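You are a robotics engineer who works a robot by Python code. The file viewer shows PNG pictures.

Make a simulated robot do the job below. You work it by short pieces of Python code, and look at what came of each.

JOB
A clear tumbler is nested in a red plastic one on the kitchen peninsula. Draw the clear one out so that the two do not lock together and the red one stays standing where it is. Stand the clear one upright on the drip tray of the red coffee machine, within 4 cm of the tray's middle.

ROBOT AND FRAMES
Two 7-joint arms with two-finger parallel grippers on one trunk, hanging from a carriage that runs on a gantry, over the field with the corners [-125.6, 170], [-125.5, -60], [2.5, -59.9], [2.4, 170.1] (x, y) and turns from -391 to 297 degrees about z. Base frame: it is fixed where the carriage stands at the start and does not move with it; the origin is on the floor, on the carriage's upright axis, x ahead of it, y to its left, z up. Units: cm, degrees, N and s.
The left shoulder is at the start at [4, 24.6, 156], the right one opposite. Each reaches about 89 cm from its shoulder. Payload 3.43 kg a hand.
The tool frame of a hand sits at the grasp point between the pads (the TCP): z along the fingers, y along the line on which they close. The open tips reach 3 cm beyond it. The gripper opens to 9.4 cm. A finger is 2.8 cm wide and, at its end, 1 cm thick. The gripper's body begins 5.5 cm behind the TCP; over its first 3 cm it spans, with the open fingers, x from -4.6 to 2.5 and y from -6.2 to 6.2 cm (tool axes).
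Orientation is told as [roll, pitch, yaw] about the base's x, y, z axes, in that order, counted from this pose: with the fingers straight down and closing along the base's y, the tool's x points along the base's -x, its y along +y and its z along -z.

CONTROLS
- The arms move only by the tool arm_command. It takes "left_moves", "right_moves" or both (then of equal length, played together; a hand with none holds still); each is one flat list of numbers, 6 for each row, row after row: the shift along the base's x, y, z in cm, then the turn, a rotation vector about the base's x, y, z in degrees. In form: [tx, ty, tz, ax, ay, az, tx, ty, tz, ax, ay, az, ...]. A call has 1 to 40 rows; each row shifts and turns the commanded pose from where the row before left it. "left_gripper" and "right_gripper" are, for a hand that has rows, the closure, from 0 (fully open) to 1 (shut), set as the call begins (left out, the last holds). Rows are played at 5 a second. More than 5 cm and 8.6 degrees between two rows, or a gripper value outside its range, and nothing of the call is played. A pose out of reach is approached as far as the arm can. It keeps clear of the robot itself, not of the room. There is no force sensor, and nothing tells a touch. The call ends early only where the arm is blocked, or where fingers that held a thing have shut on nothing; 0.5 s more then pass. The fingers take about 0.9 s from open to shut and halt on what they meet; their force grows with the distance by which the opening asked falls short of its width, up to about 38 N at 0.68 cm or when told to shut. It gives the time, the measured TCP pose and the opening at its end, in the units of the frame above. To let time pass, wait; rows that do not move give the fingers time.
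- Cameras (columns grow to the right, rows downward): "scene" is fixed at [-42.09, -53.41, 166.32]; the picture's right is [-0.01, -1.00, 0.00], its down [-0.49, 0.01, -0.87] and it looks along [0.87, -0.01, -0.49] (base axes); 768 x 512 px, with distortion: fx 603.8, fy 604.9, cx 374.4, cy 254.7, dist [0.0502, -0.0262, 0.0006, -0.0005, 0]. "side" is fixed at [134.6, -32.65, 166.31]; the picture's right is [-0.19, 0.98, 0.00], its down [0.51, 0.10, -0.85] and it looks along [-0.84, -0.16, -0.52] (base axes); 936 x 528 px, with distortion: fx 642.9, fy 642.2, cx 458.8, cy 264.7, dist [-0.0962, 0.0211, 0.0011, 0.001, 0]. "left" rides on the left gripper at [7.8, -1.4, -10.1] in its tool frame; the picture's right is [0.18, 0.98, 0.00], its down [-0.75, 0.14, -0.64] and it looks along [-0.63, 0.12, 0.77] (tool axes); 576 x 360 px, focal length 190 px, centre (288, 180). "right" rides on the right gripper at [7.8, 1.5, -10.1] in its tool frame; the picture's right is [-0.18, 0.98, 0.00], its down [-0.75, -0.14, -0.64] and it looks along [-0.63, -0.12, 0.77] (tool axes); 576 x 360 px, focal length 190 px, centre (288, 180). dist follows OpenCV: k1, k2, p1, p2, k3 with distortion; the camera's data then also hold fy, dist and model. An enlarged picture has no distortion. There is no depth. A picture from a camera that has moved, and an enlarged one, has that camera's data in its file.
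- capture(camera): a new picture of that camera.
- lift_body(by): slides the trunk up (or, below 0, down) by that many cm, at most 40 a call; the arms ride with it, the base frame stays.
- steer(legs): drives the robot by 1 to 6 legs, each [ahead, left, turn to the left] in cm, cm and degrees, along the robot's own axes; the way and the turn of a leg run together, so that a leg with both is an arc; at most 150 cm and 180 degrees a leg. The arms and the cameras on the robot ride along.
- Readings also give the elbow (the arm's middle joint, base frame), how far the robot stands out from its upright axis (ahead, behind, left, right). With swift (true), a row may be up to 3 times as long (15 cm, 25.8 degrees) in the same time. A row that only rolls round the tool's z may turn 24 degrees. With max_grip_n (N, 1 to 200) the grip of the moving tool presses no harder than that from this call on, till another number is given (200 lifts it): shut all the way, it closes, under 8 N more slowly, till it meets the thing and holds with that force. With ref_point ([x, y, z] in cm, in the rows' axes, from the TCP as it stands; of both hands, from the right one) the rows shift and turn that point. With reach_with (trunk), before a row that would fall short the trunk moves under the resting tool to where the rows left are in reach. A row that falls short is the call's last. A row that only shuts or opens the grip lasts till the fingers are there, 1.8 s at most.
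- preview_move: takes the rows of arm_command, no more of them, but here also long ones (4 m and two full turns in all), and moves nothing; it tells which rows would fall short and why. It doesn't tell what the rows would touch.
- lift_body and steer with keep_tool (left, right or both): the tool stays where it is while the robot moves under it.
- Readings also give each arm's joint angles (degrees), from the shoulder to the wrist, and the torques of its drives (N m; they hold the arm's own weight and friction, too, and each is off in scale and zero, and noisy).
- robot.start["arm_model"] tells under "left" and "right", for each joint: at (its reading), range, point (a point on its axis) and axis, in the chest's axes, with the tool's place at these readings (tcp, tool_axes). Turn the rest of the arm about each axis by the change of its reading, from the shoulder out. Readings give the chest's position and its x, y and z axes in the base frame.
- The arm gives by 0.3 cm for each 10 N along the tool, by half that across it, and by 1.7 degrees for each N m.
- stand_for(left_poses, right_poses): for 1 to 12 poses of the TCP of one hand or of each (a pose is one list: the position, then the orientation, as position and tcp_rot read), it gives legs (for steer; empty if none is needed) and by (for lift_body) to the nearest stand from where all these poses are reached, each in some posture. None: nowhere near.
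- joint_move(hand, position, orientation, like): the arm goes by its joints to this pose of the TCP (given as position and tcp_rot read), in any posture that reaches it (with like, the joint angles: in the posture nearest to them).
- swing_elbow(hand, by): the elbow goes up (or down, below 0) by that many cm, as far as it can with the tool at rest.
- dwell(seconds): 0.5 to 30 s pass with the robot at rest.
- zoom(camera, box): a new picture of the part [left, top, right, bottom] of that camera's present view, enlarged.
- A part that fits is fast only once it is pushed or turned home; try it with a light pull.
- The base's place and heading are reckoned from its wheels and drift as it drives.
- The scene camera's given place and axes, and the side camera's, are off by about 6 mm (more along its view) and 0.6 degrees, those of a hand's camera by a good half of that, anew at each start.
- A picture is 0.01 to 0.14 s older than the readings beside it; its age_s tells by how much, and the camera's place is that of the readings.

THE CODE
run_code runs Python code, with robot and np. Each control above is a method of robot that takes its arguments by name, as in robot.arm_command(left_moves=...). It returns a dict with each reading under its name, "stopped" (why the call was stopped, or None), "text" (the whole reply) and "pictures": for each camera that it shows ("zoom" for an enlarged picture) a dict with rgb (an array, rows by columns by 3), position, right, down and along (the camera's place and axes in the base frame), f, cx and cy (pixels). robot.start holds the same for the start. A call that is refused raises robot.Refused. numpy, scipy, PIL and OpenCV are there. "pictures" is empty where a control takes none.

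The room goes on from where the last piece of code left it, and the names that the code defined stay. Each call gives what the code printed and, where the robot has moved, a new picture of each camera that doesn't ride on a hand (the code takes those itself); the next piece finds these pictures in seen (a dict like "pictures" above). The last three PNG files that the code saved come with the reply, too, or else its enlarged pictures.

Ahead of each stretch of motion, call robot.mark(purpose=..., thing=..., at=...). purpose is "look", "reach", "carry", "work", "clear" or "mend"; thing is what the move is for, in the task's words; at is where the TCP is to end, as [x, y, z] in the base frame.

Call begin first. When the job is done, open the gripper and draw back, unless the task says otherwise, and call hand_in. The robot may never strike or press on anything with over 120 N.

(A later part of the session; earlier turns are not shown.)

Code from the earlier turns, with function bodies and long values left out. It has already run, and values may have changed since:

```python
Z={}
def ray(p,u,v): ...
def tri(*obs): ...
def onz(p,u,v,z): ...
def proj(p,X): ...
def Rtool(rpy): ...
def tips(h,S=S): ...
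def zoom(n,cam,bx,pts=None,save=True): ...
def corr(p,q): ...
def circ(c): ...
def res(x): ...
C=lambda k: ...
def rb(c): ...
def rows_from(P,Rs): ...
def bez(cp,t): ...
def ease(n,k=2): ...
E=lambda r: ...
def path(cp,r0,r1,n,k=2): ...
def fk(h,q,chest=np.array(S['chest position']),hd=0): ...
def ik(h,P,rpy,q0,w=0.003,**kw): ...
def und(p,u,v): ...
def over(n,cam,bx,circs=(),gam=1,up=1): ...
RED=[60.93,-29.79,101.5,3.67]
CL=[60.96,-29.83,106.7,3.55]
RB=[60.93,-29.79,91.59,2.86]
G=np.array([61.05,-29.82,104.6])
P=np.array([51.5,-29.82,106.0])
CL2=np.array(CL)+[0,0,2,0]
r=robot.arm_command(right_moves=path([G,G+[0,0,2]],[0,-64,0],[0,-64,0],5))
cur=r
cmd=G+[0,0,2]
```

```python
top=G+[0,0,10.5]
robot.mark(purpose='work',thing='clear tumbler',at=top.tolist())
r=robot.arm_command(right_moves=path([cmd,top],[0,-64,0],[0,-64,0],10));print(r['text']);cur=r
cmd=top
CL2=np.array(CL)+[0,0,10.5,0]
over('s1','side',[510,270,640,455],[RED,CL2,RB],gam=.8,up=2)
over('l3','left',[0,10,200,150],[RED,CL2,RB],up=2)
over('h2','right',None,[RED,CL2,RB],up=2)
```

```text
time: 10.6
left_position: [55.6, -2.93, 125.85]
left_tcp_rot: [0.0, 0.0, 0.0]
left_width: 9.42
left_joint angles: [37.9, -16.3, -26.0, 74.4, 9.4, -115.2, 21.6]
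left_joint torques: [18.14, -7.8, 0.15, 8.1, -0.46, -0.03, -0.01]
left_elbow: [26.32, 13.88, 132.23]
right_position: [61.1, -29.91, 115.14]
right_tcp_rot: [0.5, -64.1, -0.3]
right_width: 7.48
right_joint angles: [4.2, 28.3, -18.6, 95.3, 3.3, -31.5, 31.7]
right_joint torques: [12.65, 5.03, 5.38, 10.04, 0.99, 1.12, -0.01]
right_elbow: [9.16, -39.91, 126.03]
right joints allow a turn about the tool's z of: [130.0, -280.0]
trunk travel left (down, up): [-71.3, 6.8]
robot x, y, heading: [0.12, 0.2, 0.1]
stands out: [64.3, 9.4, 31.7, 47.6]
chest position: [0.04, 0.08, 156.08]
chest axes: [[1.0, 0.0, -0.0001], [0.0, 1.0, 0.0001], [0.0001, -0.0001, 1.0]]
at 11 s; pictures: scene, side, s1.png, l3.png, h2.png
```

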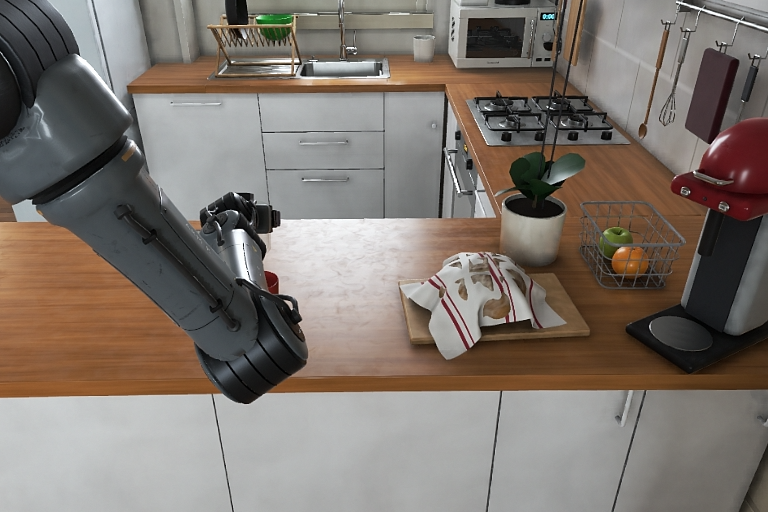

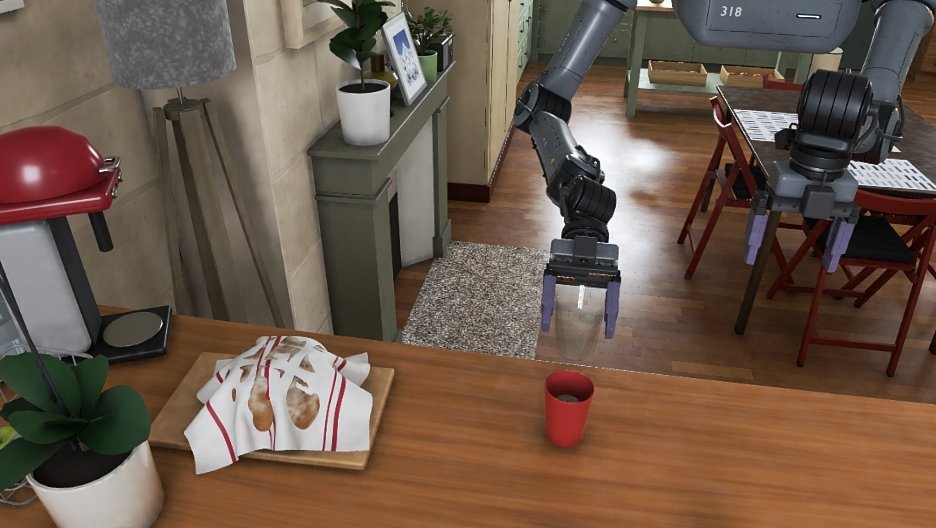

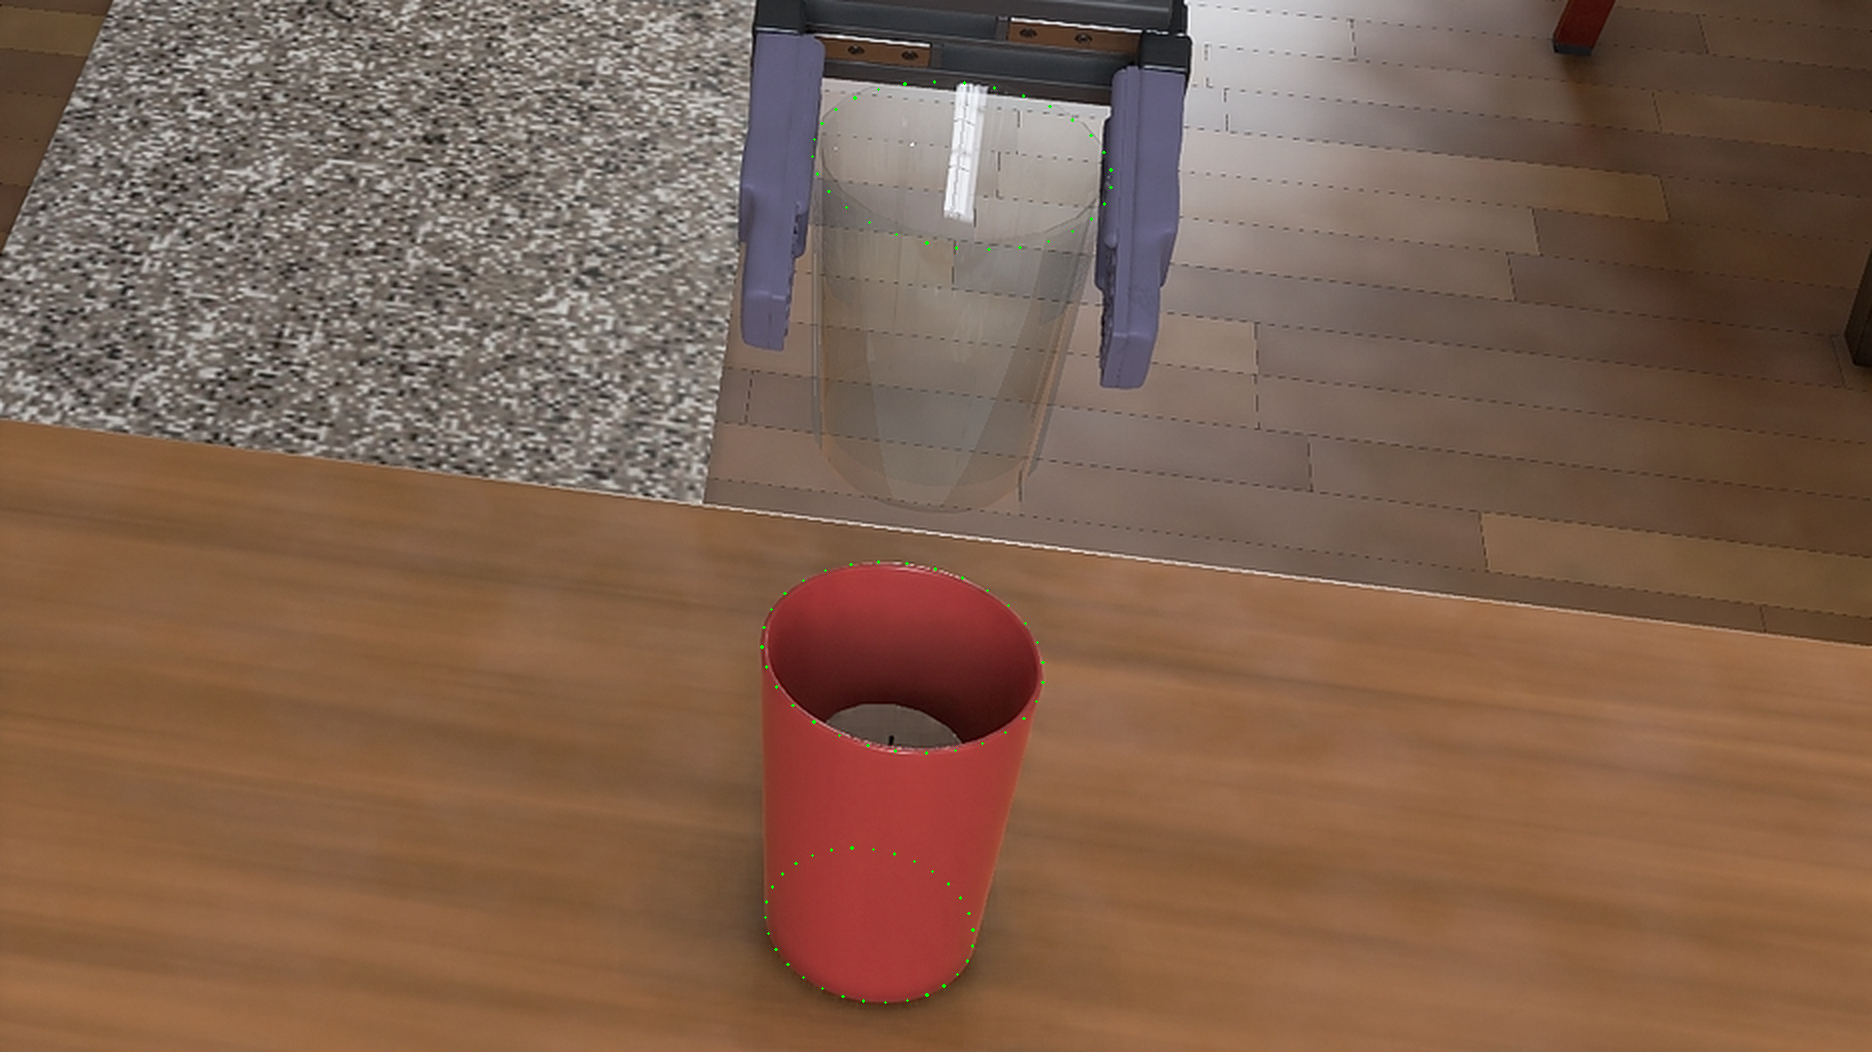

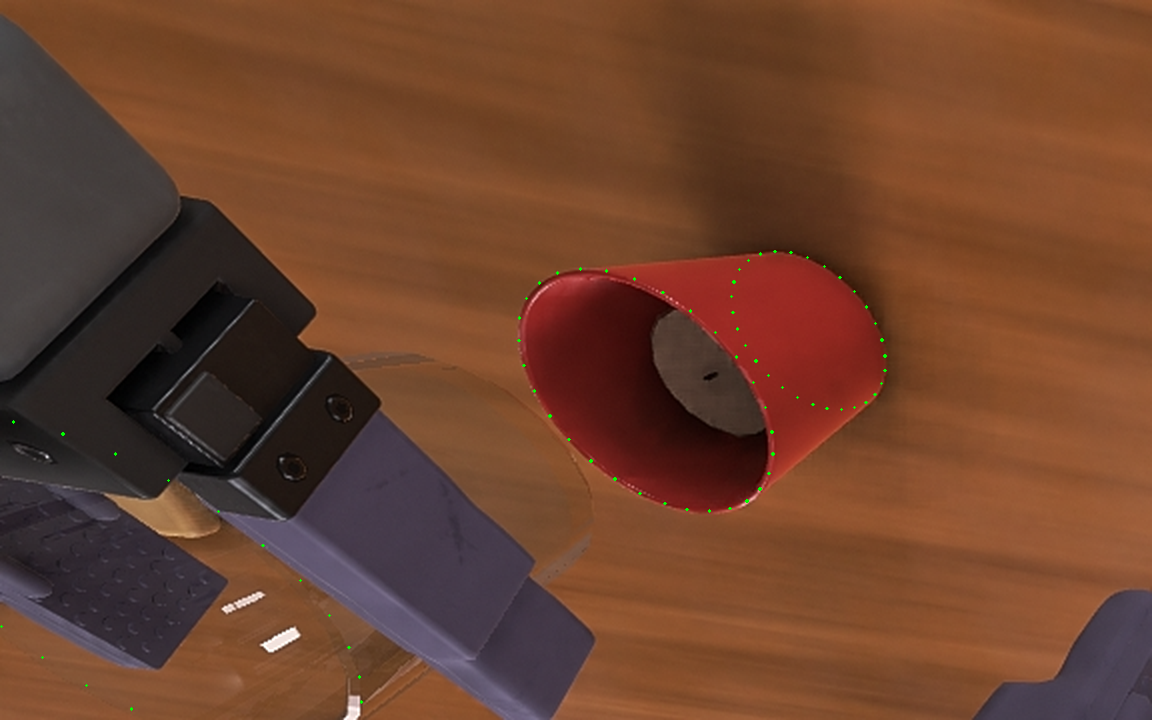

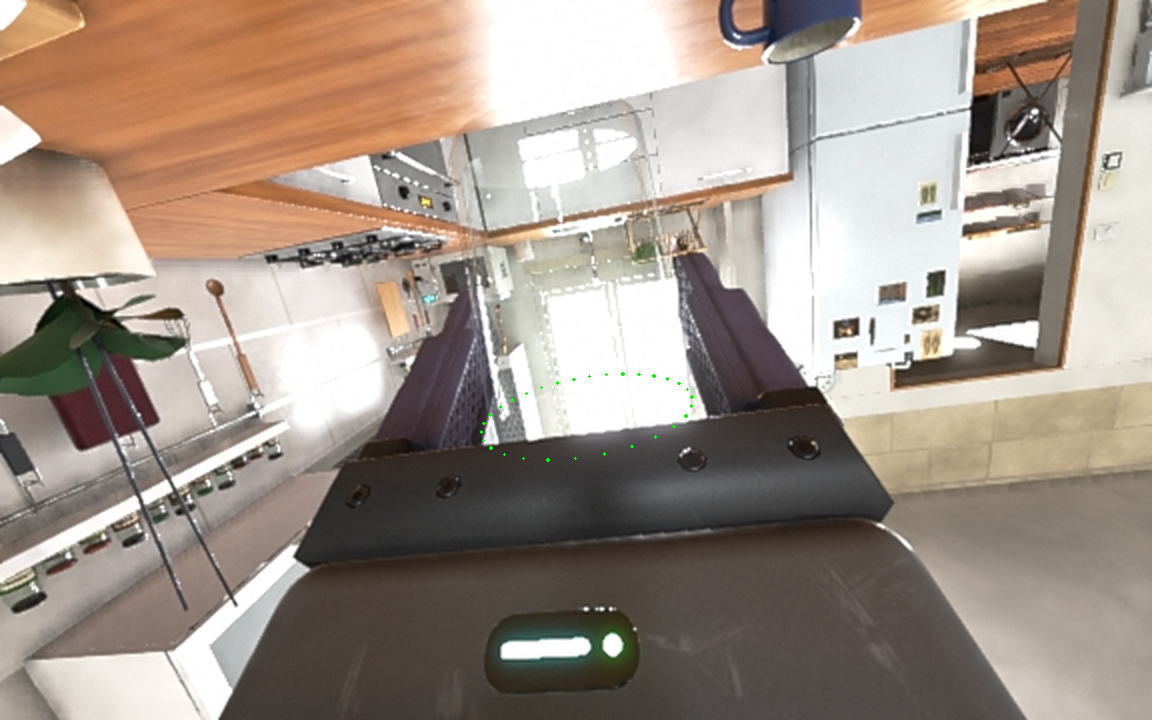

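```python
for rr in (2.3,2.5,2.7):
  for z in (108.4,108.7,109.0):
    A=proj(C('s1'),circ([61.1,-29.9,z,rr]))*2;B=proj(C('l3'),circ([61.1,-29.9,z,rr]))*2;H=proj(C('h2'),circ([61.1,-29.9,z,rr]))*2
    print(rr,z,A[:,1].max().round(),A[:,0].min().round(),A[:,0].max().round(),'(514)',B[:,0].max().round(),'(594)',H[:,1].min().round(),'(97)')
print('candle top',tri((C('l3'),716/2,374/2),(C('s1'),891/2,746/2)))
robot.mark(purpose='carry',thing='clear tumbler',at=[52.4,-111.0,100.0])
r=robot.steer(legs=[[0,-52,0]]);print(r['text']);cur=r
over('h2','right',None,[],up=2)
```

```text
2.3 108.4 512.0 831.0 1015.0 (514) 581.0 (594) 88.0 (97)
2.3 108.7 502.0 832.0 1017.0 (514) 573.0 (594) 102.0 (97)
2.3 109.0 493.0 833.0 1018.0 (514) 566.0 (594) 116.0 (97)
2.5 108.4 517.0 823.0 1023.0 (514) 589.0 (594) 84.0 (97)
2.5 108.7 508.0 824.0 1025.0 (514) 582.0 (594) 98.0 (97)
2.5 109.0 498.0 825.0 1026.0 (514) 574.0 (594) 112.0 (97)
2.7 108.4 522.0 815.0 1031.0 (514) 597.0 (594) 80.0 (97)
2.7 108.7 513.0 816.0 1033.0 (514) 590.0 (594) 94.0 (97)
2.7 109.0 504.0 817.0 1034.0 (514) 582.0 (594) 109.0 (97)
candle top (array([ 60.89, -29.73,  98.15]), [0.07, 0.07])
time: 13.8
left_position: [55.63, -54.0, 125.75]
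left_tcp_rot: [0.0, -0.1, 0.2]
left_width: 9.42
left_joint angles: [37.9, -16.3, -26.0, 74.4, 9.4, -115.2, 21.6]
left_joint torques: [18.27, -8.35, 0.07, 8.01, -0.41, -0.06, -0.02]
left_elbow: [25.85, -37.34, 132.35]
right_position: [61.12, -80.95, 115.02]
right_tcp_rot: [0.4, -64.2, -0.1]
right_width: 7.48
right_joint angles: [4.1, 28.3, -18.6, 95.3, 3.4, -31.4, 31.7]
right_joint torques: [13.35, 4.69, 5.59, 9.66, 0.97, 1.2, -0.03]
right_elbow: [9.64, -91.31, 126.18]
trunk travel left (down, up): [-71.3, 6.8]
robot x, y, heading: [-0.03, -51.33, 0.2]
stands out: [64.3, 9.4, 31.7, 47.6]
chest position: [0.12, -51.29, 156.03]
chest axes: [[1.0, 0.0046, -0.0001], [-0.0046, 1.0, 0.0], [0.0001, 0.0, 1.0]]
at 14 s; pictures: scene, side, h2.png
```

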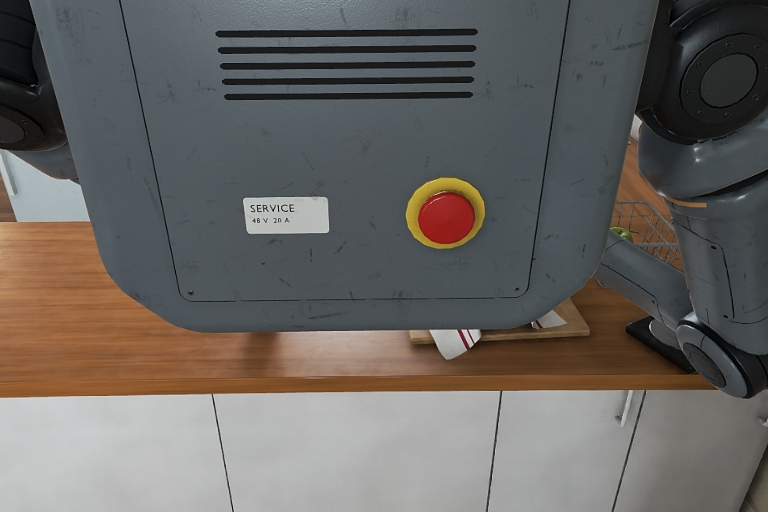

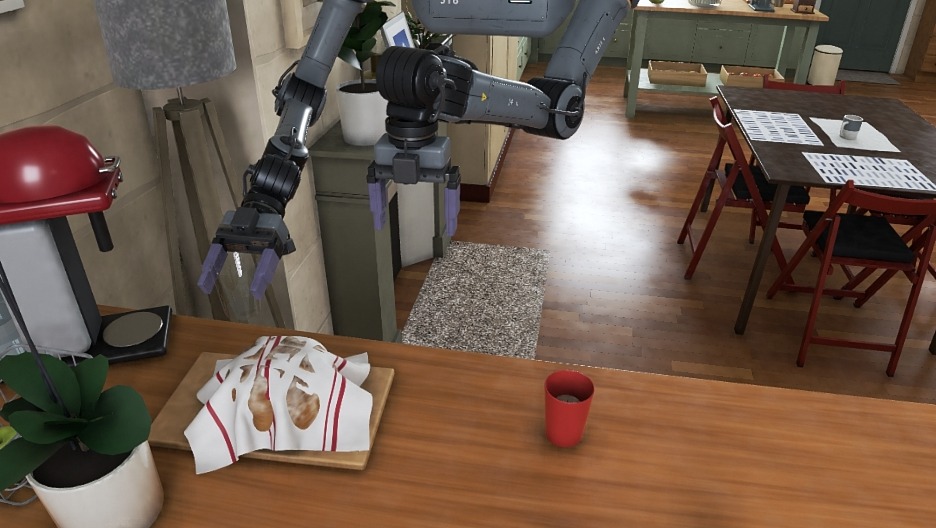

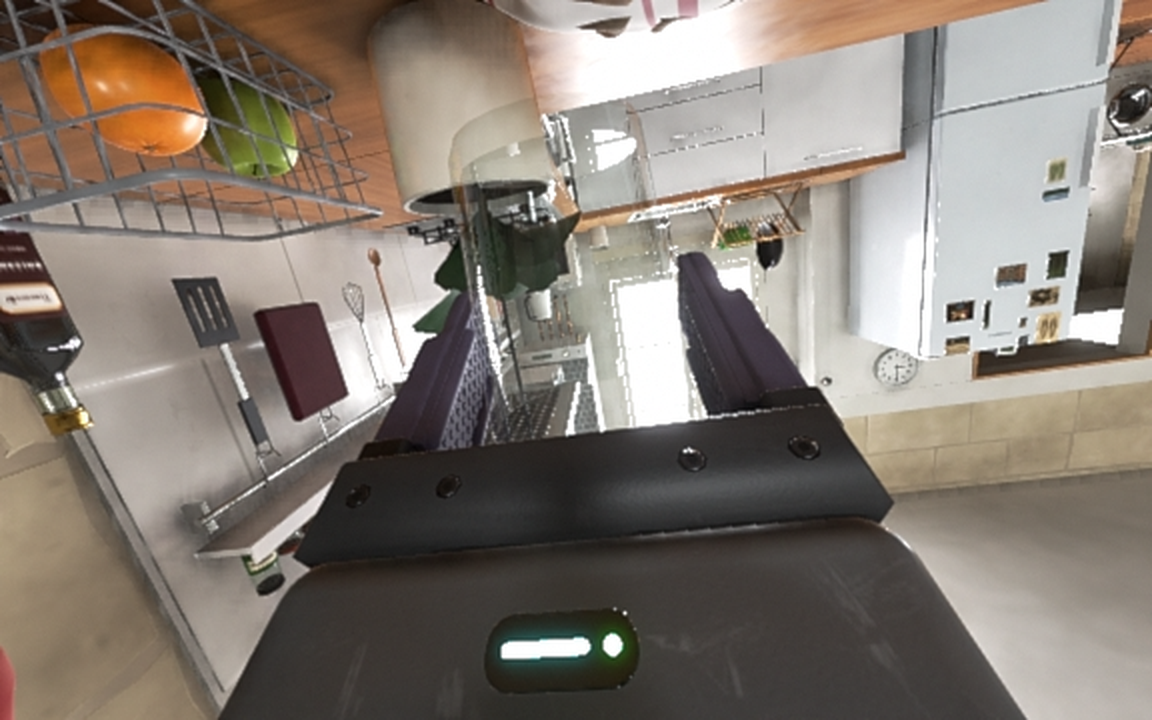

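```python
over('s1','side',[180,200,320,330],[[*t,0.02] for t in tips('right',cur)])
over('s2','side',[350,140,480,245],[[*t,0.02] for t in tips('left',cur)])
TR=[52.53,-111.23,93.67,5.48]
over('l3','left',None,[RED,RB,TR],up=2)
P=np.array(cur['right_position'])
T=np.array([52.35,-110.9,101.8])
cp=[P,[52,-88,114],[45.5,-100,103],T]
rows=path(cp,[0,-64,0],[0,-64,-45],17,k=3)
print(robot.preview_move(right_moves=rows+[0,0,-2,0,0,0]+[-8,8,3,0,0,0])['text'])
q=np.array(cur['right_joint angles']);ch=np.array(cur['chest position'])
A=np.cumsum(np.array(rows).reshape(-1,6),0)
for a_ in A:
    q,er=ik('right',P+a_[:3],[0,-64,a_[5]],q,chest=ch);p,R,J=fk('right',q,chest=ch)
    print(p.round(1),round(a_[5]),'cam',(p+R@[7.8,1.5,-10.1]).round(0),'elbow',J[3].round(0),q.round(0))
```

```text
every row is in reach
[ 60.6 -81.4 115. ] -1 cam [ 48. -80. 112.] elbow [  9. -91. 126.] [  3.  28. -19.  96.   5. -32.  31.]
[ 59.6 -82.2 114.8] -2 cam [ 47. -80. 112.] elbow [  8. -91. 126.] [  1.  29. -18.  97.   7. -32.  31.]
[ 58.2 -83.5 114.3] -5 cam [ 46. -81. 112.] elbow [  6. -92. 126.] [ -1.  29. -17.  99.  10. -32.  31.]
[ 56.4 -85.3 113.6] -8 cam [ 44. -82. 111.] elbow [  5. -92. 126.] [ -4.  30. -17. 100.  13. -32.  30.]
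[ 54.8 -87.2 112.6] -11 cam [ 43. -83. 110.] elbow [  3. -92. 126.] [ -7.  30. -16. 100.  16. -32.  30.]
[ 53.4 -89.2 111.5] -14 cam [ 42. -85. 109.] elbow [  2. -92. 126.] [ -9.  30. -15. 100.  19. -31.  30.]
[ 52.2 -91.2 110.4] -18 cam [ 41. -86. 108.] elbow [  1. -92. 126.] [-11.  30. -14.  99.  22. -30.  31.]
[ 51.2 -93.4 109.1] -21 cam [ 40. -88. 107.] elbow [  1. -92. 126.] [-12.  29. -13.  97.  23. -28.  31.]
[ 50.4 -95.6 107.9] -24 cam [ 40. -89. 105.] elbow [  1. -92. 126.] [-12.  29. -12.  94.  25. -27.  32.]
[ 49.8 -97.8 106.6] -27 cam [ 39. -91. 104.] elbow [  1. -92. 126.] [-12.  28. -11.  91.  26. -26.  34.]
[  49.5 -100.1  105.4] -31 cam [ 40. -93. 103.] elbow [  1. -91. 126.] [-11.  28. -10.  87.  27. -25.  35.]
[  49.5 -102.5  104.3] -34 cam [ 40. -94. 102.] elbow [  2. -91. 126.] [ -9.  27.  -9.  83.  27. -24.  36.]
[  49.9 -105.   103.3] -37 cam [ 41. -96. 101.] elbow [  4. -91. 125.] [ -7.  27.  -8.  77.  27. -23.  37.]
[  50.6 -107.4  102.5] -40 cam [ 42. -98. 100.] elbow [  6. -90. 125.] [ -3.  26.  -7.  72.  27. -22.  38.]
[  51.4 -109.2  102.1] -43 cam [  43. -100.   99.] elbow [  7. -90. 125.] [  0.  26.  -6.  67.  27. -21.  39.]
[  52.  -110.3  101.9] -44 cam [  44. -101.   99.] elbow [  9. -90. 125.] [  3.  25.  -6.  63.  27. -21.  39.]
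[  52.3 -110.9  101.8] -45 cam [  45. -101.   99.] elbow [  9. -90. 126.] [  4.  25.  -6.  61.  27. -21.  39.]
at 14 s; pictures: scene, side, s1.png, s2.png, l3.png
```

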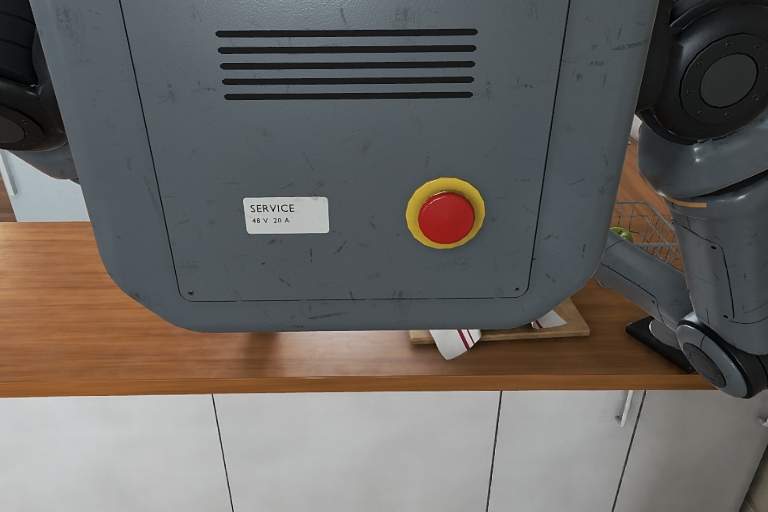

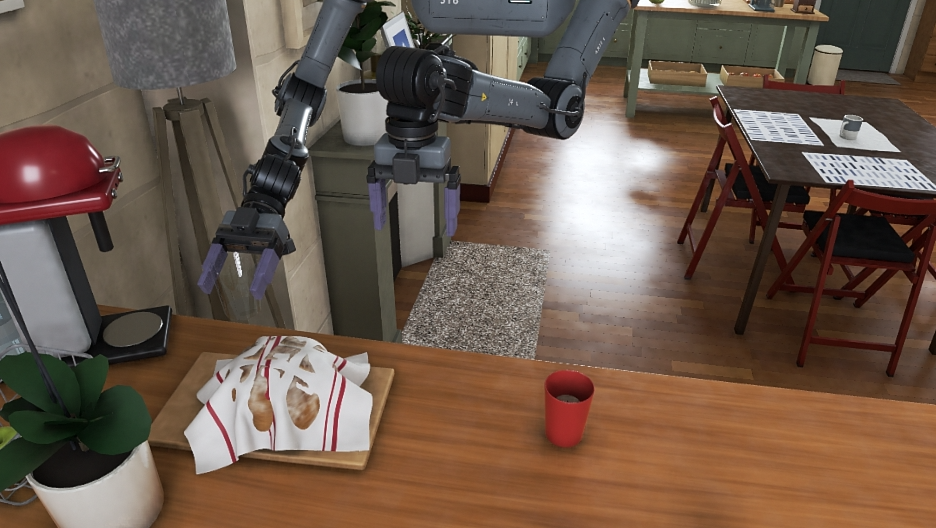

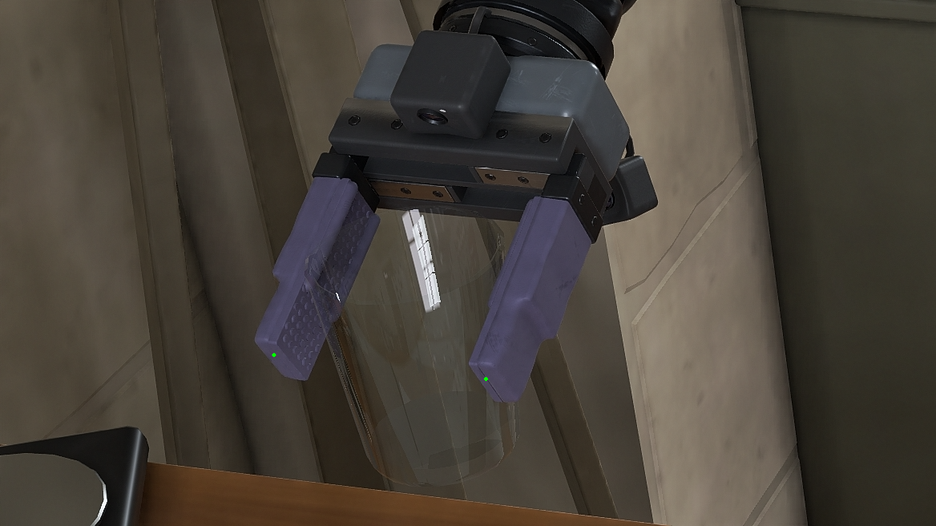

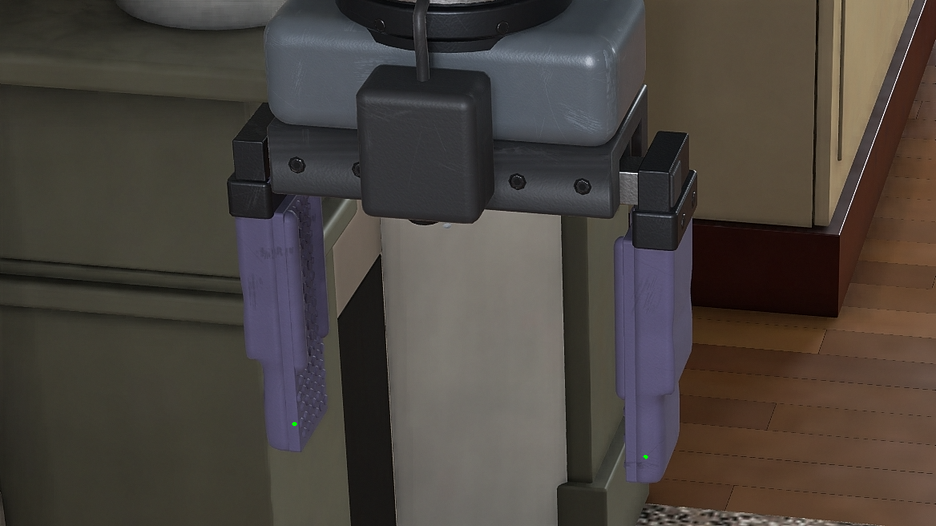

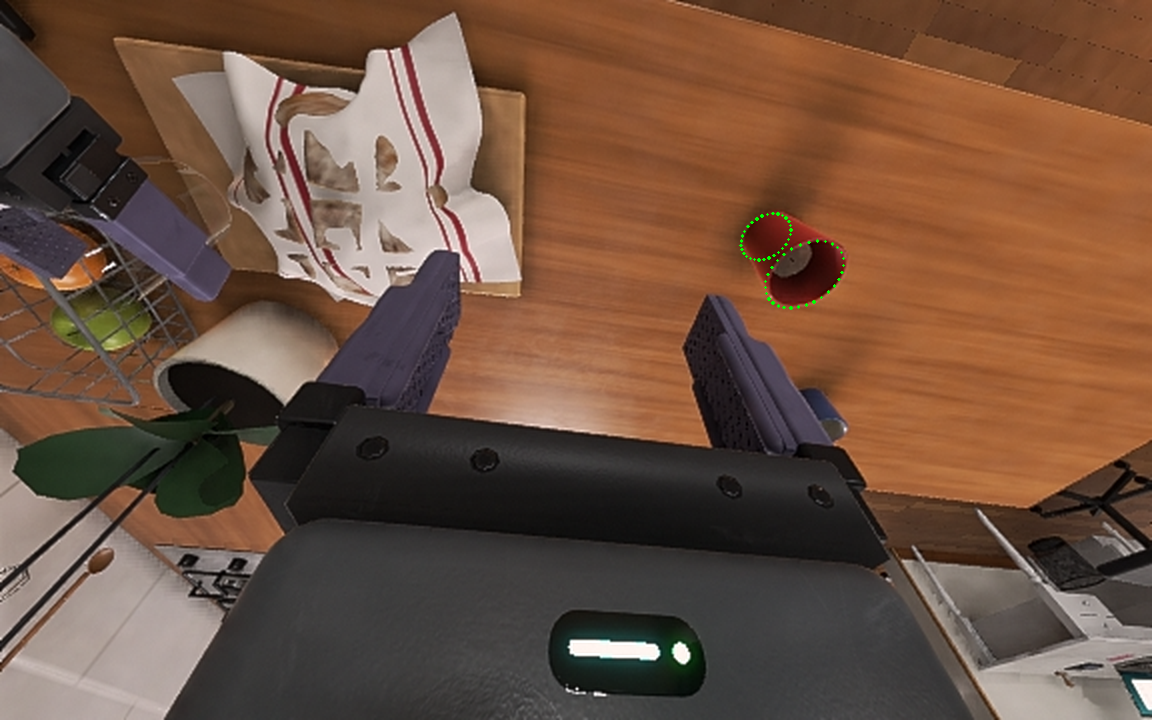

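```python
robot.mark(purpose='carry',thing='clear tumbler',at=[52.35,-110.9,100.1])
r=robot.arm_command(right_moves=rows);print(r['text']);cur=r
P=np.array(cur['right_position'])
GB=[P[0],P[1],P[2]-6.5,2.7];GT=[P[0],P[1],P[2]+2.1,3.55]
over('s1','side',[60,225,230,375],[[*t,0.02] for t in tips('right',cur)]+[GB,GT,TR],gam=.7,up=2)
over('h2','right',None,[TR,GB],up=2,gam=.7)
```

```text
time: 17.6
left_position: [55.61, -54.05, 125.74]
left_tcp_rot: [0.0, 0.0, 0.2]
left_width: 9.42
left_joint angles: [37.9, -16.3, -26.0, 74.4, 9.4, -115.2, 21.6]
left_joint torques: [18.72, -8.21, 0.55, 7.86, -0.35, -0.04, 0.02]
left_elbow: [25.85, -37.34, 132.35]
right_position: [52.41, -110.83, 101.9]
right_tcp_rot: [0.0, -64.1, -44.7]
right_width: 7.48
right_joint angles: [3.7, 25.3, -5.7, 61.9, 27.3, -20.6, 39.2]
right_joint torques: [11.39, 8.57, 3.76, 8.47, 1.44, 1.07, -0.08]
right_elbow: [9.29, -90.16, 125.35]
right joints allow a turn about the tool's z of: [270.0, -330.0]
trunk travel left (down, up): [-71.3, 6.8]
robot x, y, heading: [-0.03, -51.38, 0.2]
stands out: [60.6, 9.4, 31.7, 65.4]
chest position: [0.11, -51.32, 156.03]
chest axes: [[1.0, 0.0047, -0.0001], [-0.0047, 1.0, 0.0001], [0.0001, -0.0001, 1.0]]
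at 18 s; pictures: scene, side, s1.png, h2.png
```

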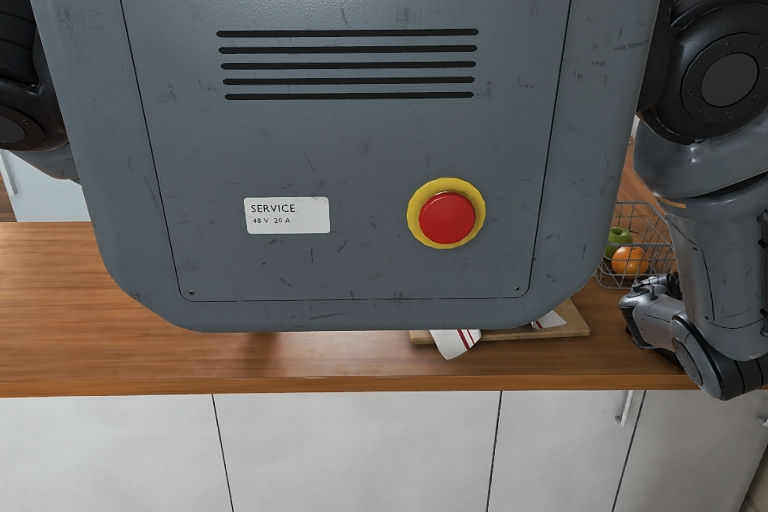

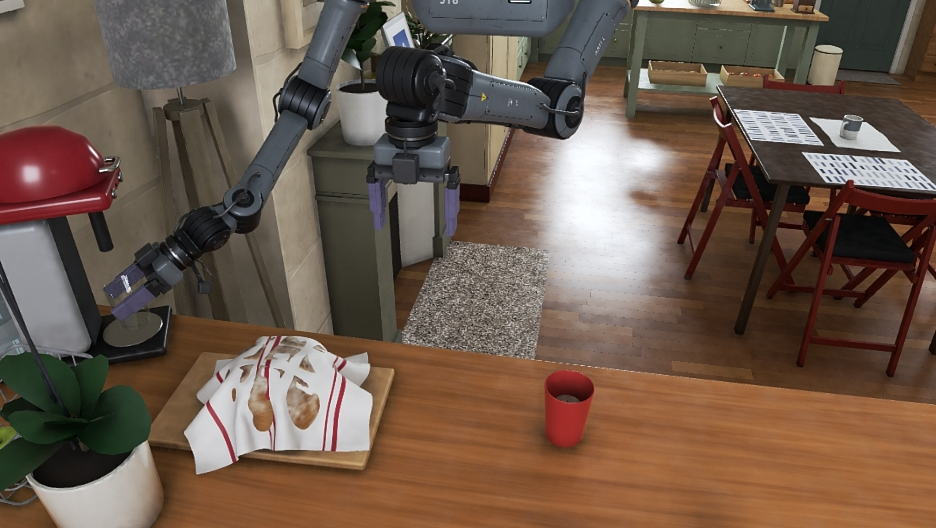

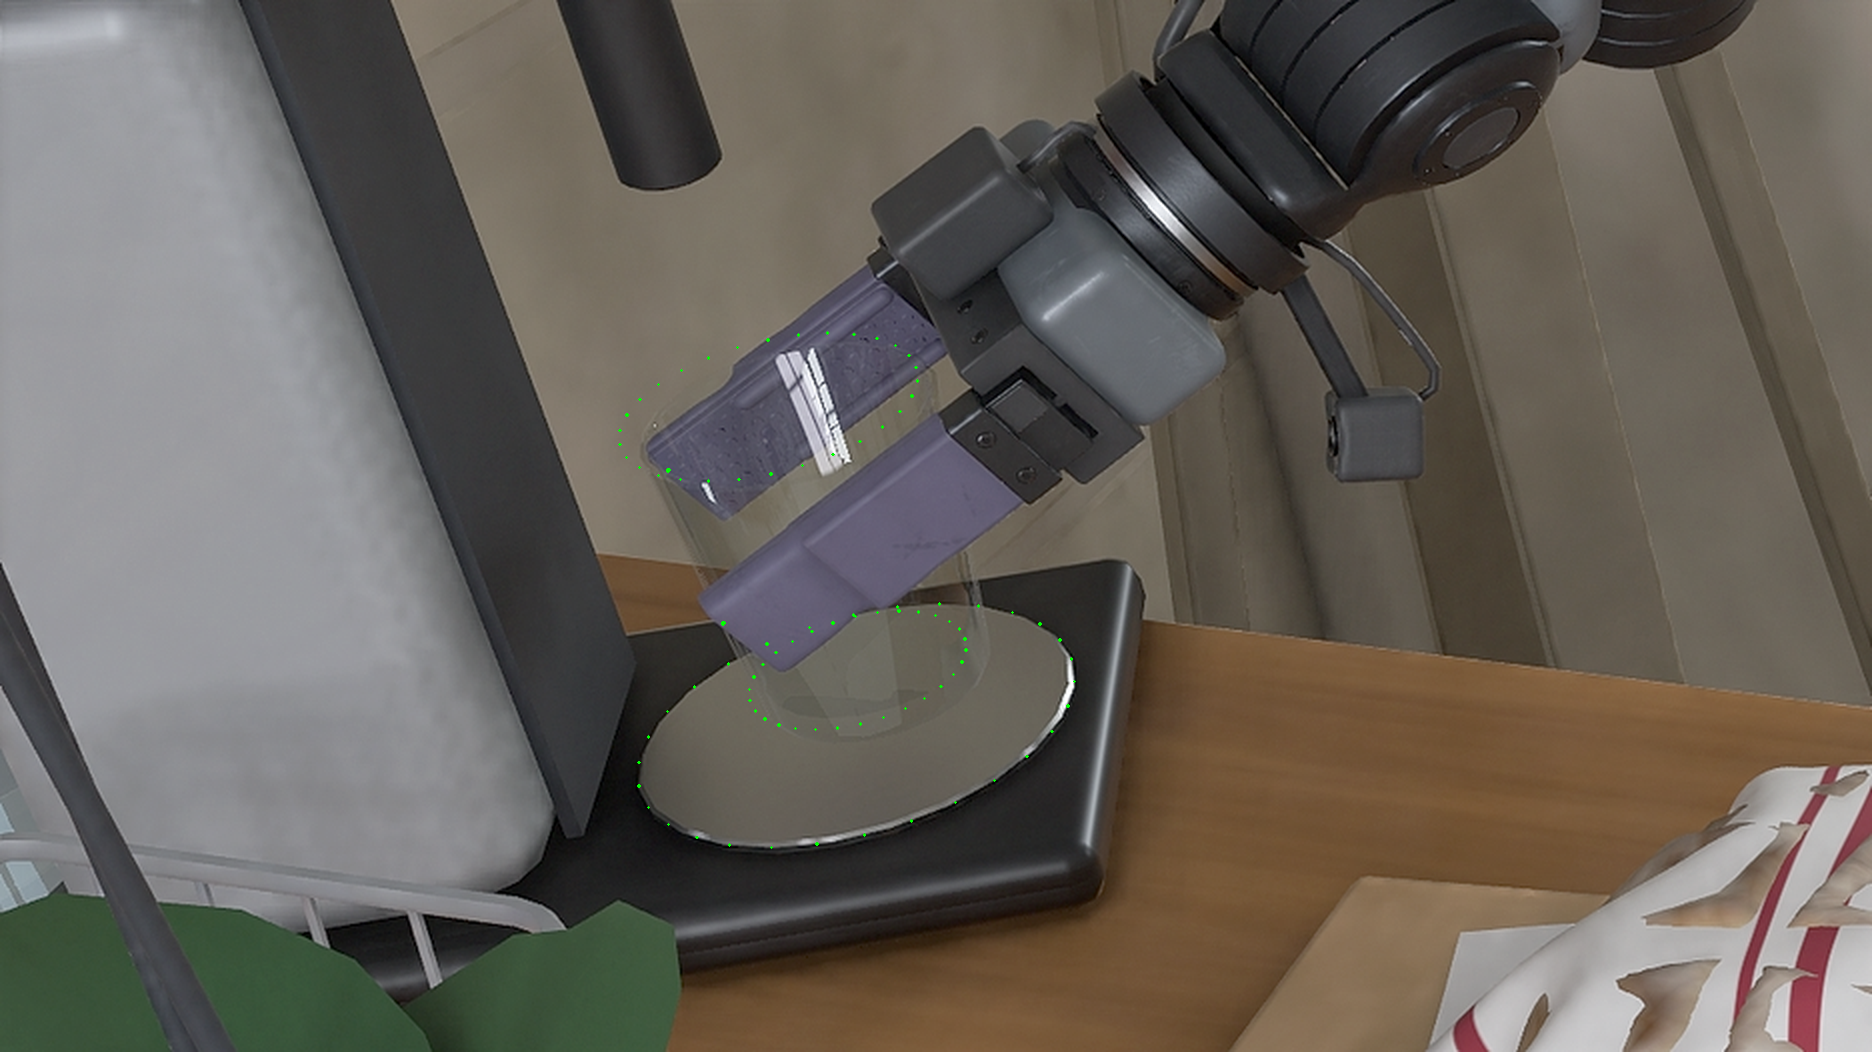

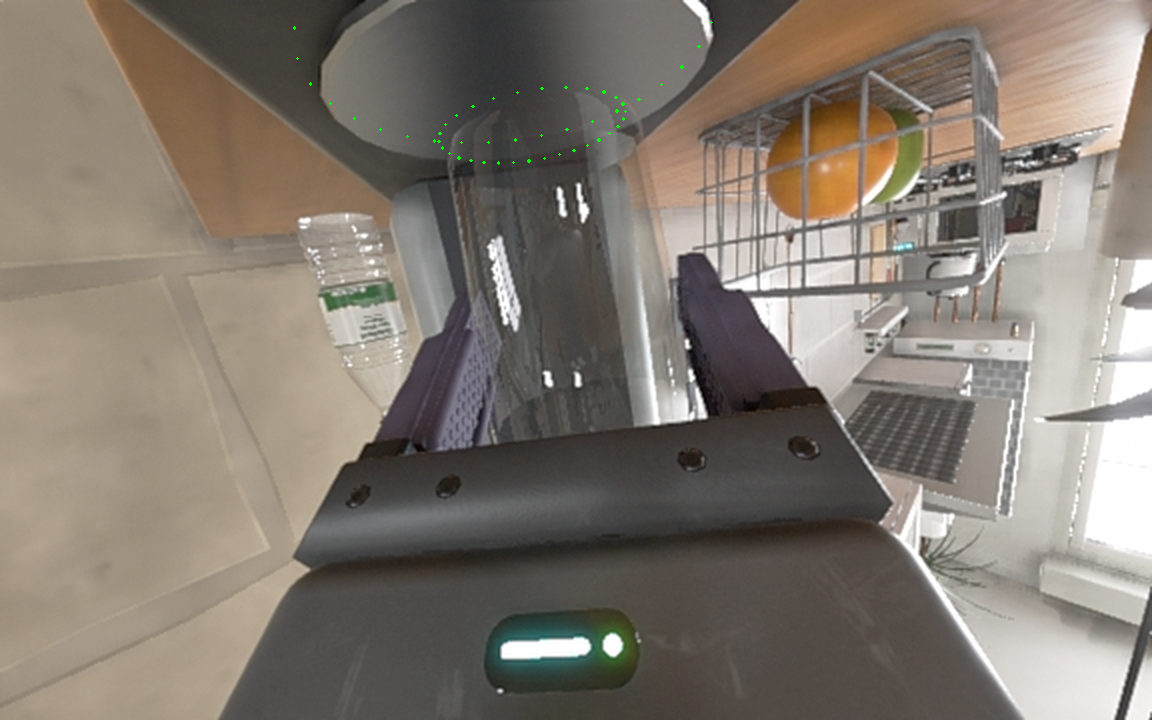

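```python
T2=P+[0.05,-0.5,-1.8]
robot.mark(purpose='carry',thing='clear tumbler',at=T2.tolist())
r=robot.arm_command(right_moves=path([P,P+[0.05,-.5,-.5],T2],[0,-64,-45],[0,-64,-45],5));print(r['text']);cur=r
P=np.array(cur['right_position'])
Z['h2old']=Z['h2']
GB=[52.53,-111.23,93.67,2.7];GT=[52.53,-111.23,93.67+8.55,3.55]
over('s1','side',[80,260,200,360],[[*t,0.02] for t in tips('right',cur)]+[GB,GT],gam=.7,up=2)
over('h2','right',None,[],up=2,gam=.7)
```

```text
time: 18.9
left_position: [55.72, -54.07, 125.75]
left_tcp_rot: [-0.1, -0.1, 0.2]
left_width: 9.42
left_joint angles: [37.9, -16.3, -26.0, 74.4, 9.4, -115.2, 21.6]
left_joint torques: [18.14, -7.63, 0.06, 8.06, -0.38, -0.05, -0.04]
left_elbow: [25.85, -37.34, 132.35]
right_position: [52.81, -111.52, 100.78]
right_tcp_rot: [0.7, -64.8, -45.3]
right_width: 7.48
right_joint angles: [5.8, 24.7, -5.9, 56.8, 26.8, -16.9, 40.3]
right_joint torques: [7.04, 5.34, 1.9, 3.92, -0.44, -0.32, -0.09]
right_elbow: [10.77, -89.93, 125.86]
right joints allow a turn about the tool's z of: [270.0, -340.0]
trunk travel left (down, up): [-71.3, 6.8]
robot x, y, heading: [-0.03, -51.38, 0.2]
stands out: [60.6, 9.4, 31.7, 66.1]
chest position: [0.14, -51.45, 156.01]
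chest axes: [[1.0, 0.0046, 0.0003], [-0.0046, 1.0, -0.0006], [-0.0003, 0.0006, 1.0]]
at 19 s; pictures: scene, side, s1.png, h2.png
```

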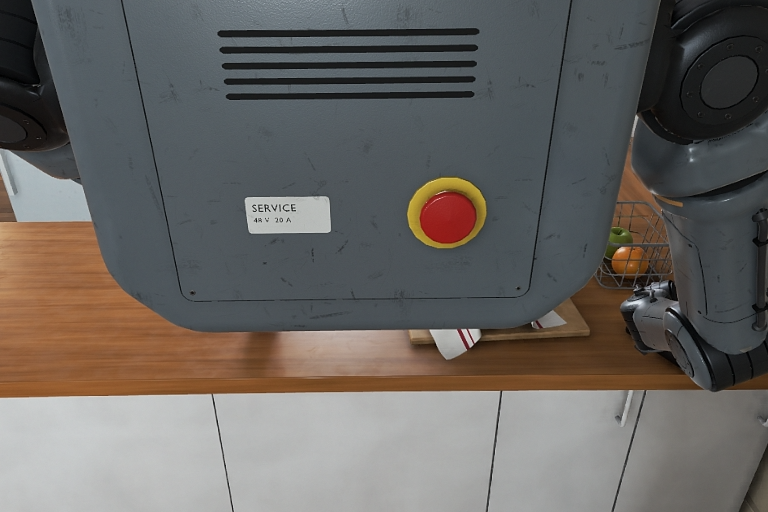

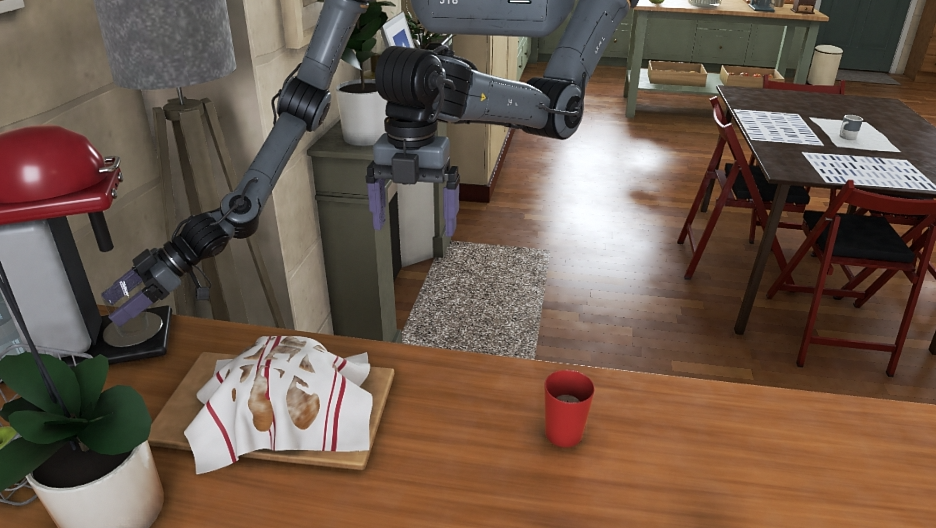

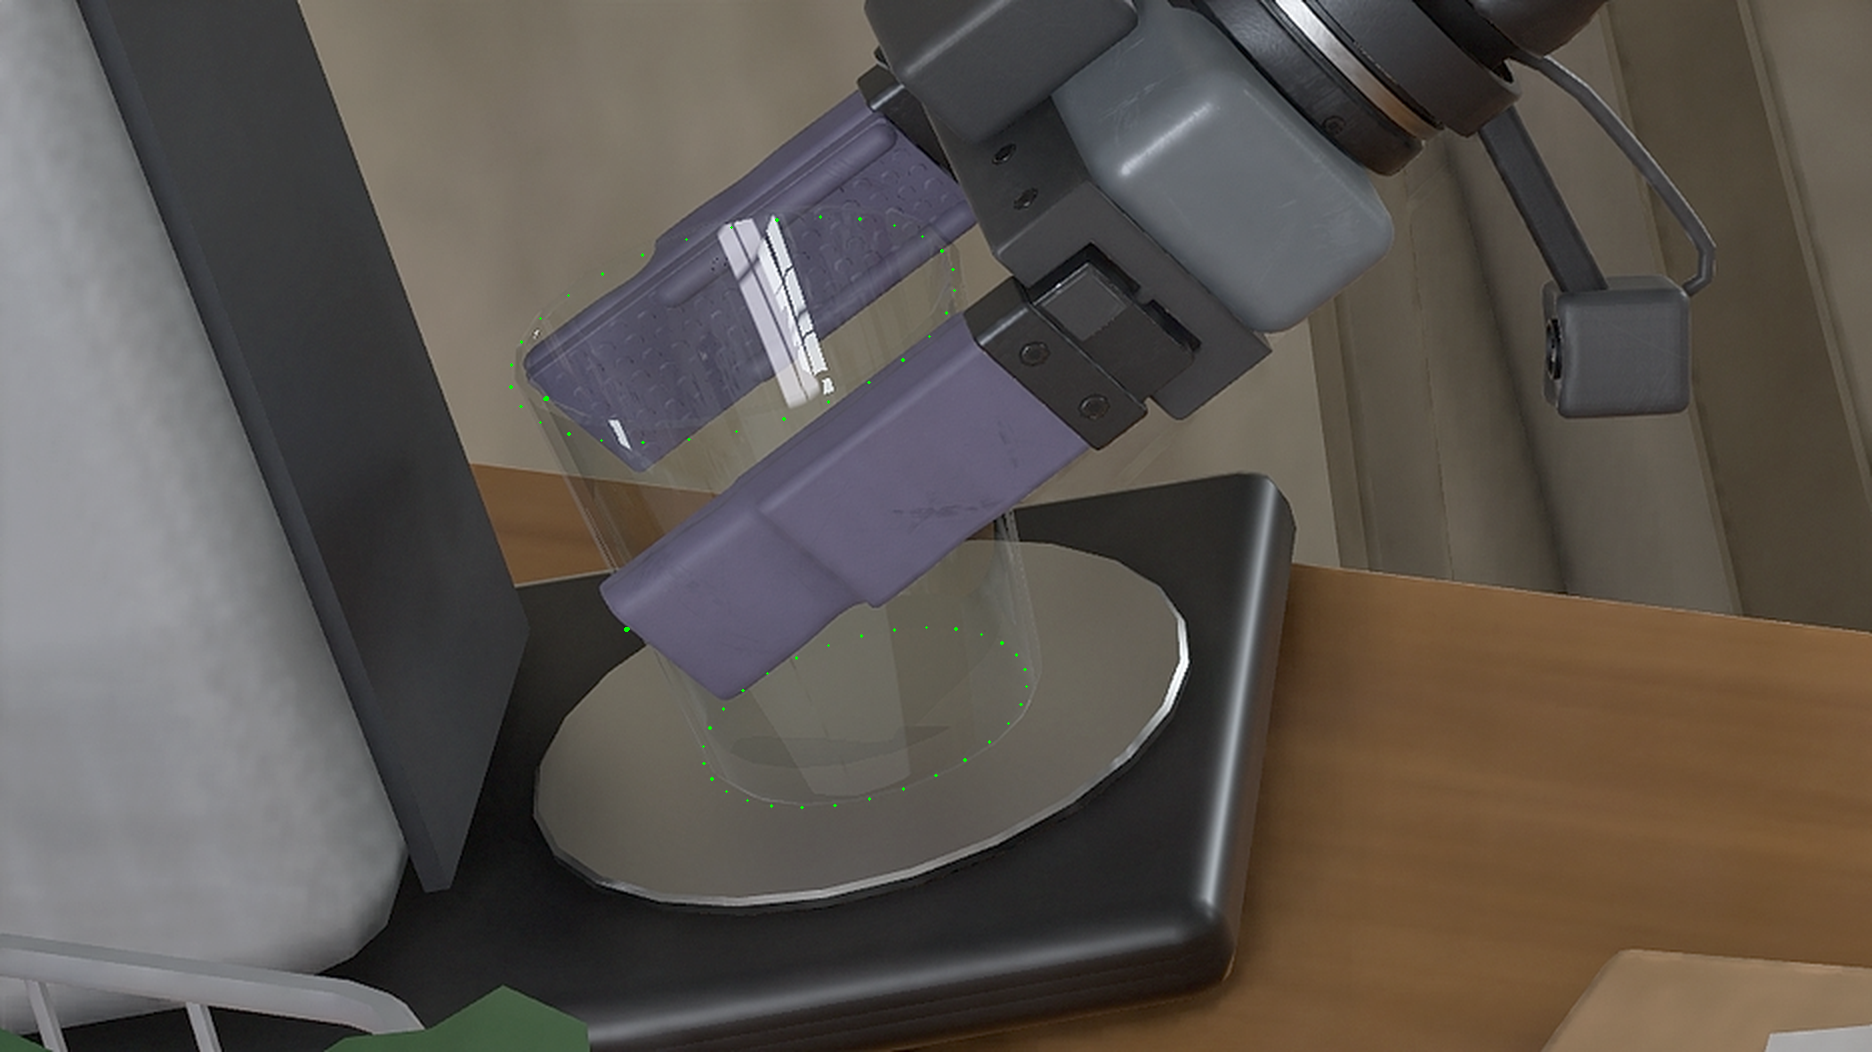

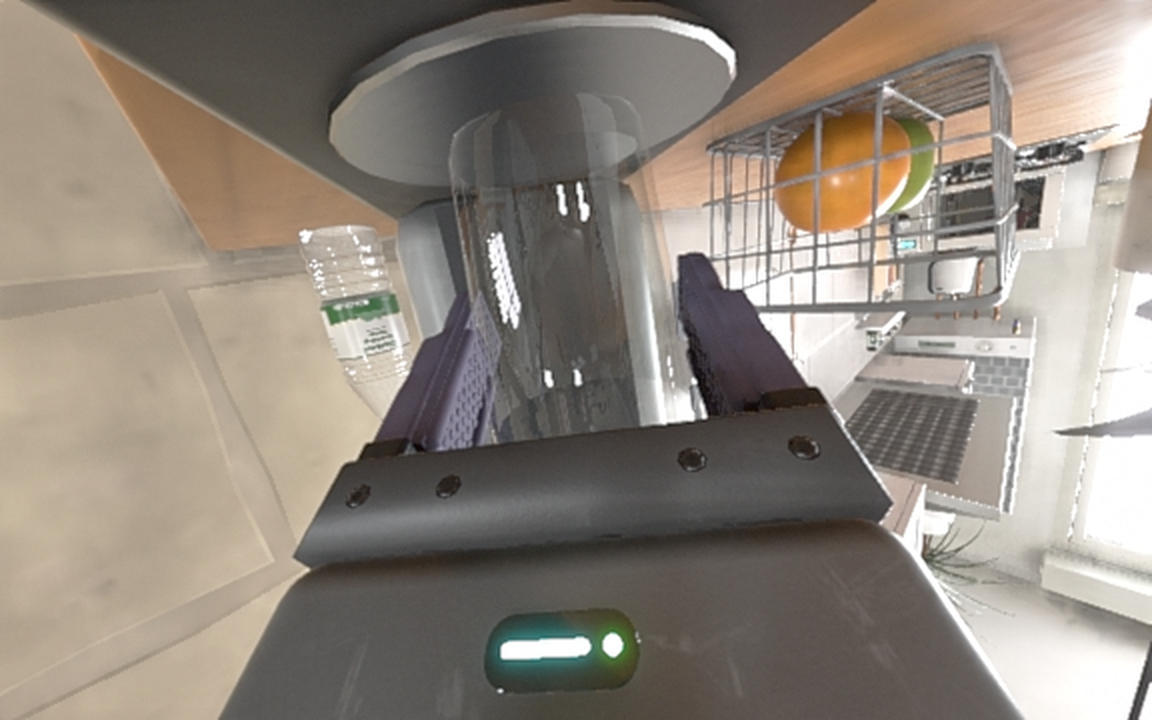

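```python
B=T2+[-13,13,8]
robot.mark(purpose='clear',thing='clear tumbler',at=B.tolist())
r=robot.arm_command(right_moves=[0]*6,right_gripper=0);print(r['right_position'],r['right_width'],r['right_tcp_rot'])
if r['right_width']>9.2:
    r=robot.arm_command(right_moves=path([T2,T2+[-7,7,1.5],B],[0,-64,-45],[0,-64,-45],10));print(r['text']);cur=r
over('s1','side',[80,260,200,360],[GB,GT,TR],gam=.7)
over('h2','right',None,[],up=2,gam=.7)
over('s2','side',[515,335,625,455],[RED,RB])
```

```text
[52.6, -111.44, 100.13] 9.34 [0.7, -64.0, -45.2]
time: 22.3
left_position: [55.64, -54.03, 125.68]
left_tcp_rot: [0.0, -0.1, 0.2]
left_width: 9.42
left_joint angles: [37.9, -16.3, -26.0, 74.4, 9.4, -115.2, 21.6]
left_joint torques: [18.22, -7.4, -0.02, 8.61, -0.49, 0.02, -0.07]
left_elbow: [25.85, -37.34, 132.35]
right_position: [39.53, -98.48, 108.2]
right_tcp_rot: [0.7, -64.0, -45.3]
right_width: 9.34
right_joint angles: [-23.5, 21.9, -9.5, 103.7, 49.5, -31.3, 23.6]
right_joint torques: [2.97, 3.94, 2.9, 8.77, 0.72, 1.06, -0.08]
right_elbow: [-5.59, -88.28, 125.77]
right joints allow a turn about the tool's z of: [150.0, -220.0]
trunk travel left (down, up): [-71.3, 6.8]
robot x, y, heading: [-0.03, -51.38, 0.2]
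stands out: [60.6, 12.7, 31.7, 53.7]
chest position: [0.12, -51.41, 155.98]
chest axes: [[1.0, 0.0047, 0.0], [-0.0047, 1.0, 0.0], [0.0, 0.0, 1.0]]
at 22 s; pictures: scene, side, s1.png, h2.png, s2.png
```

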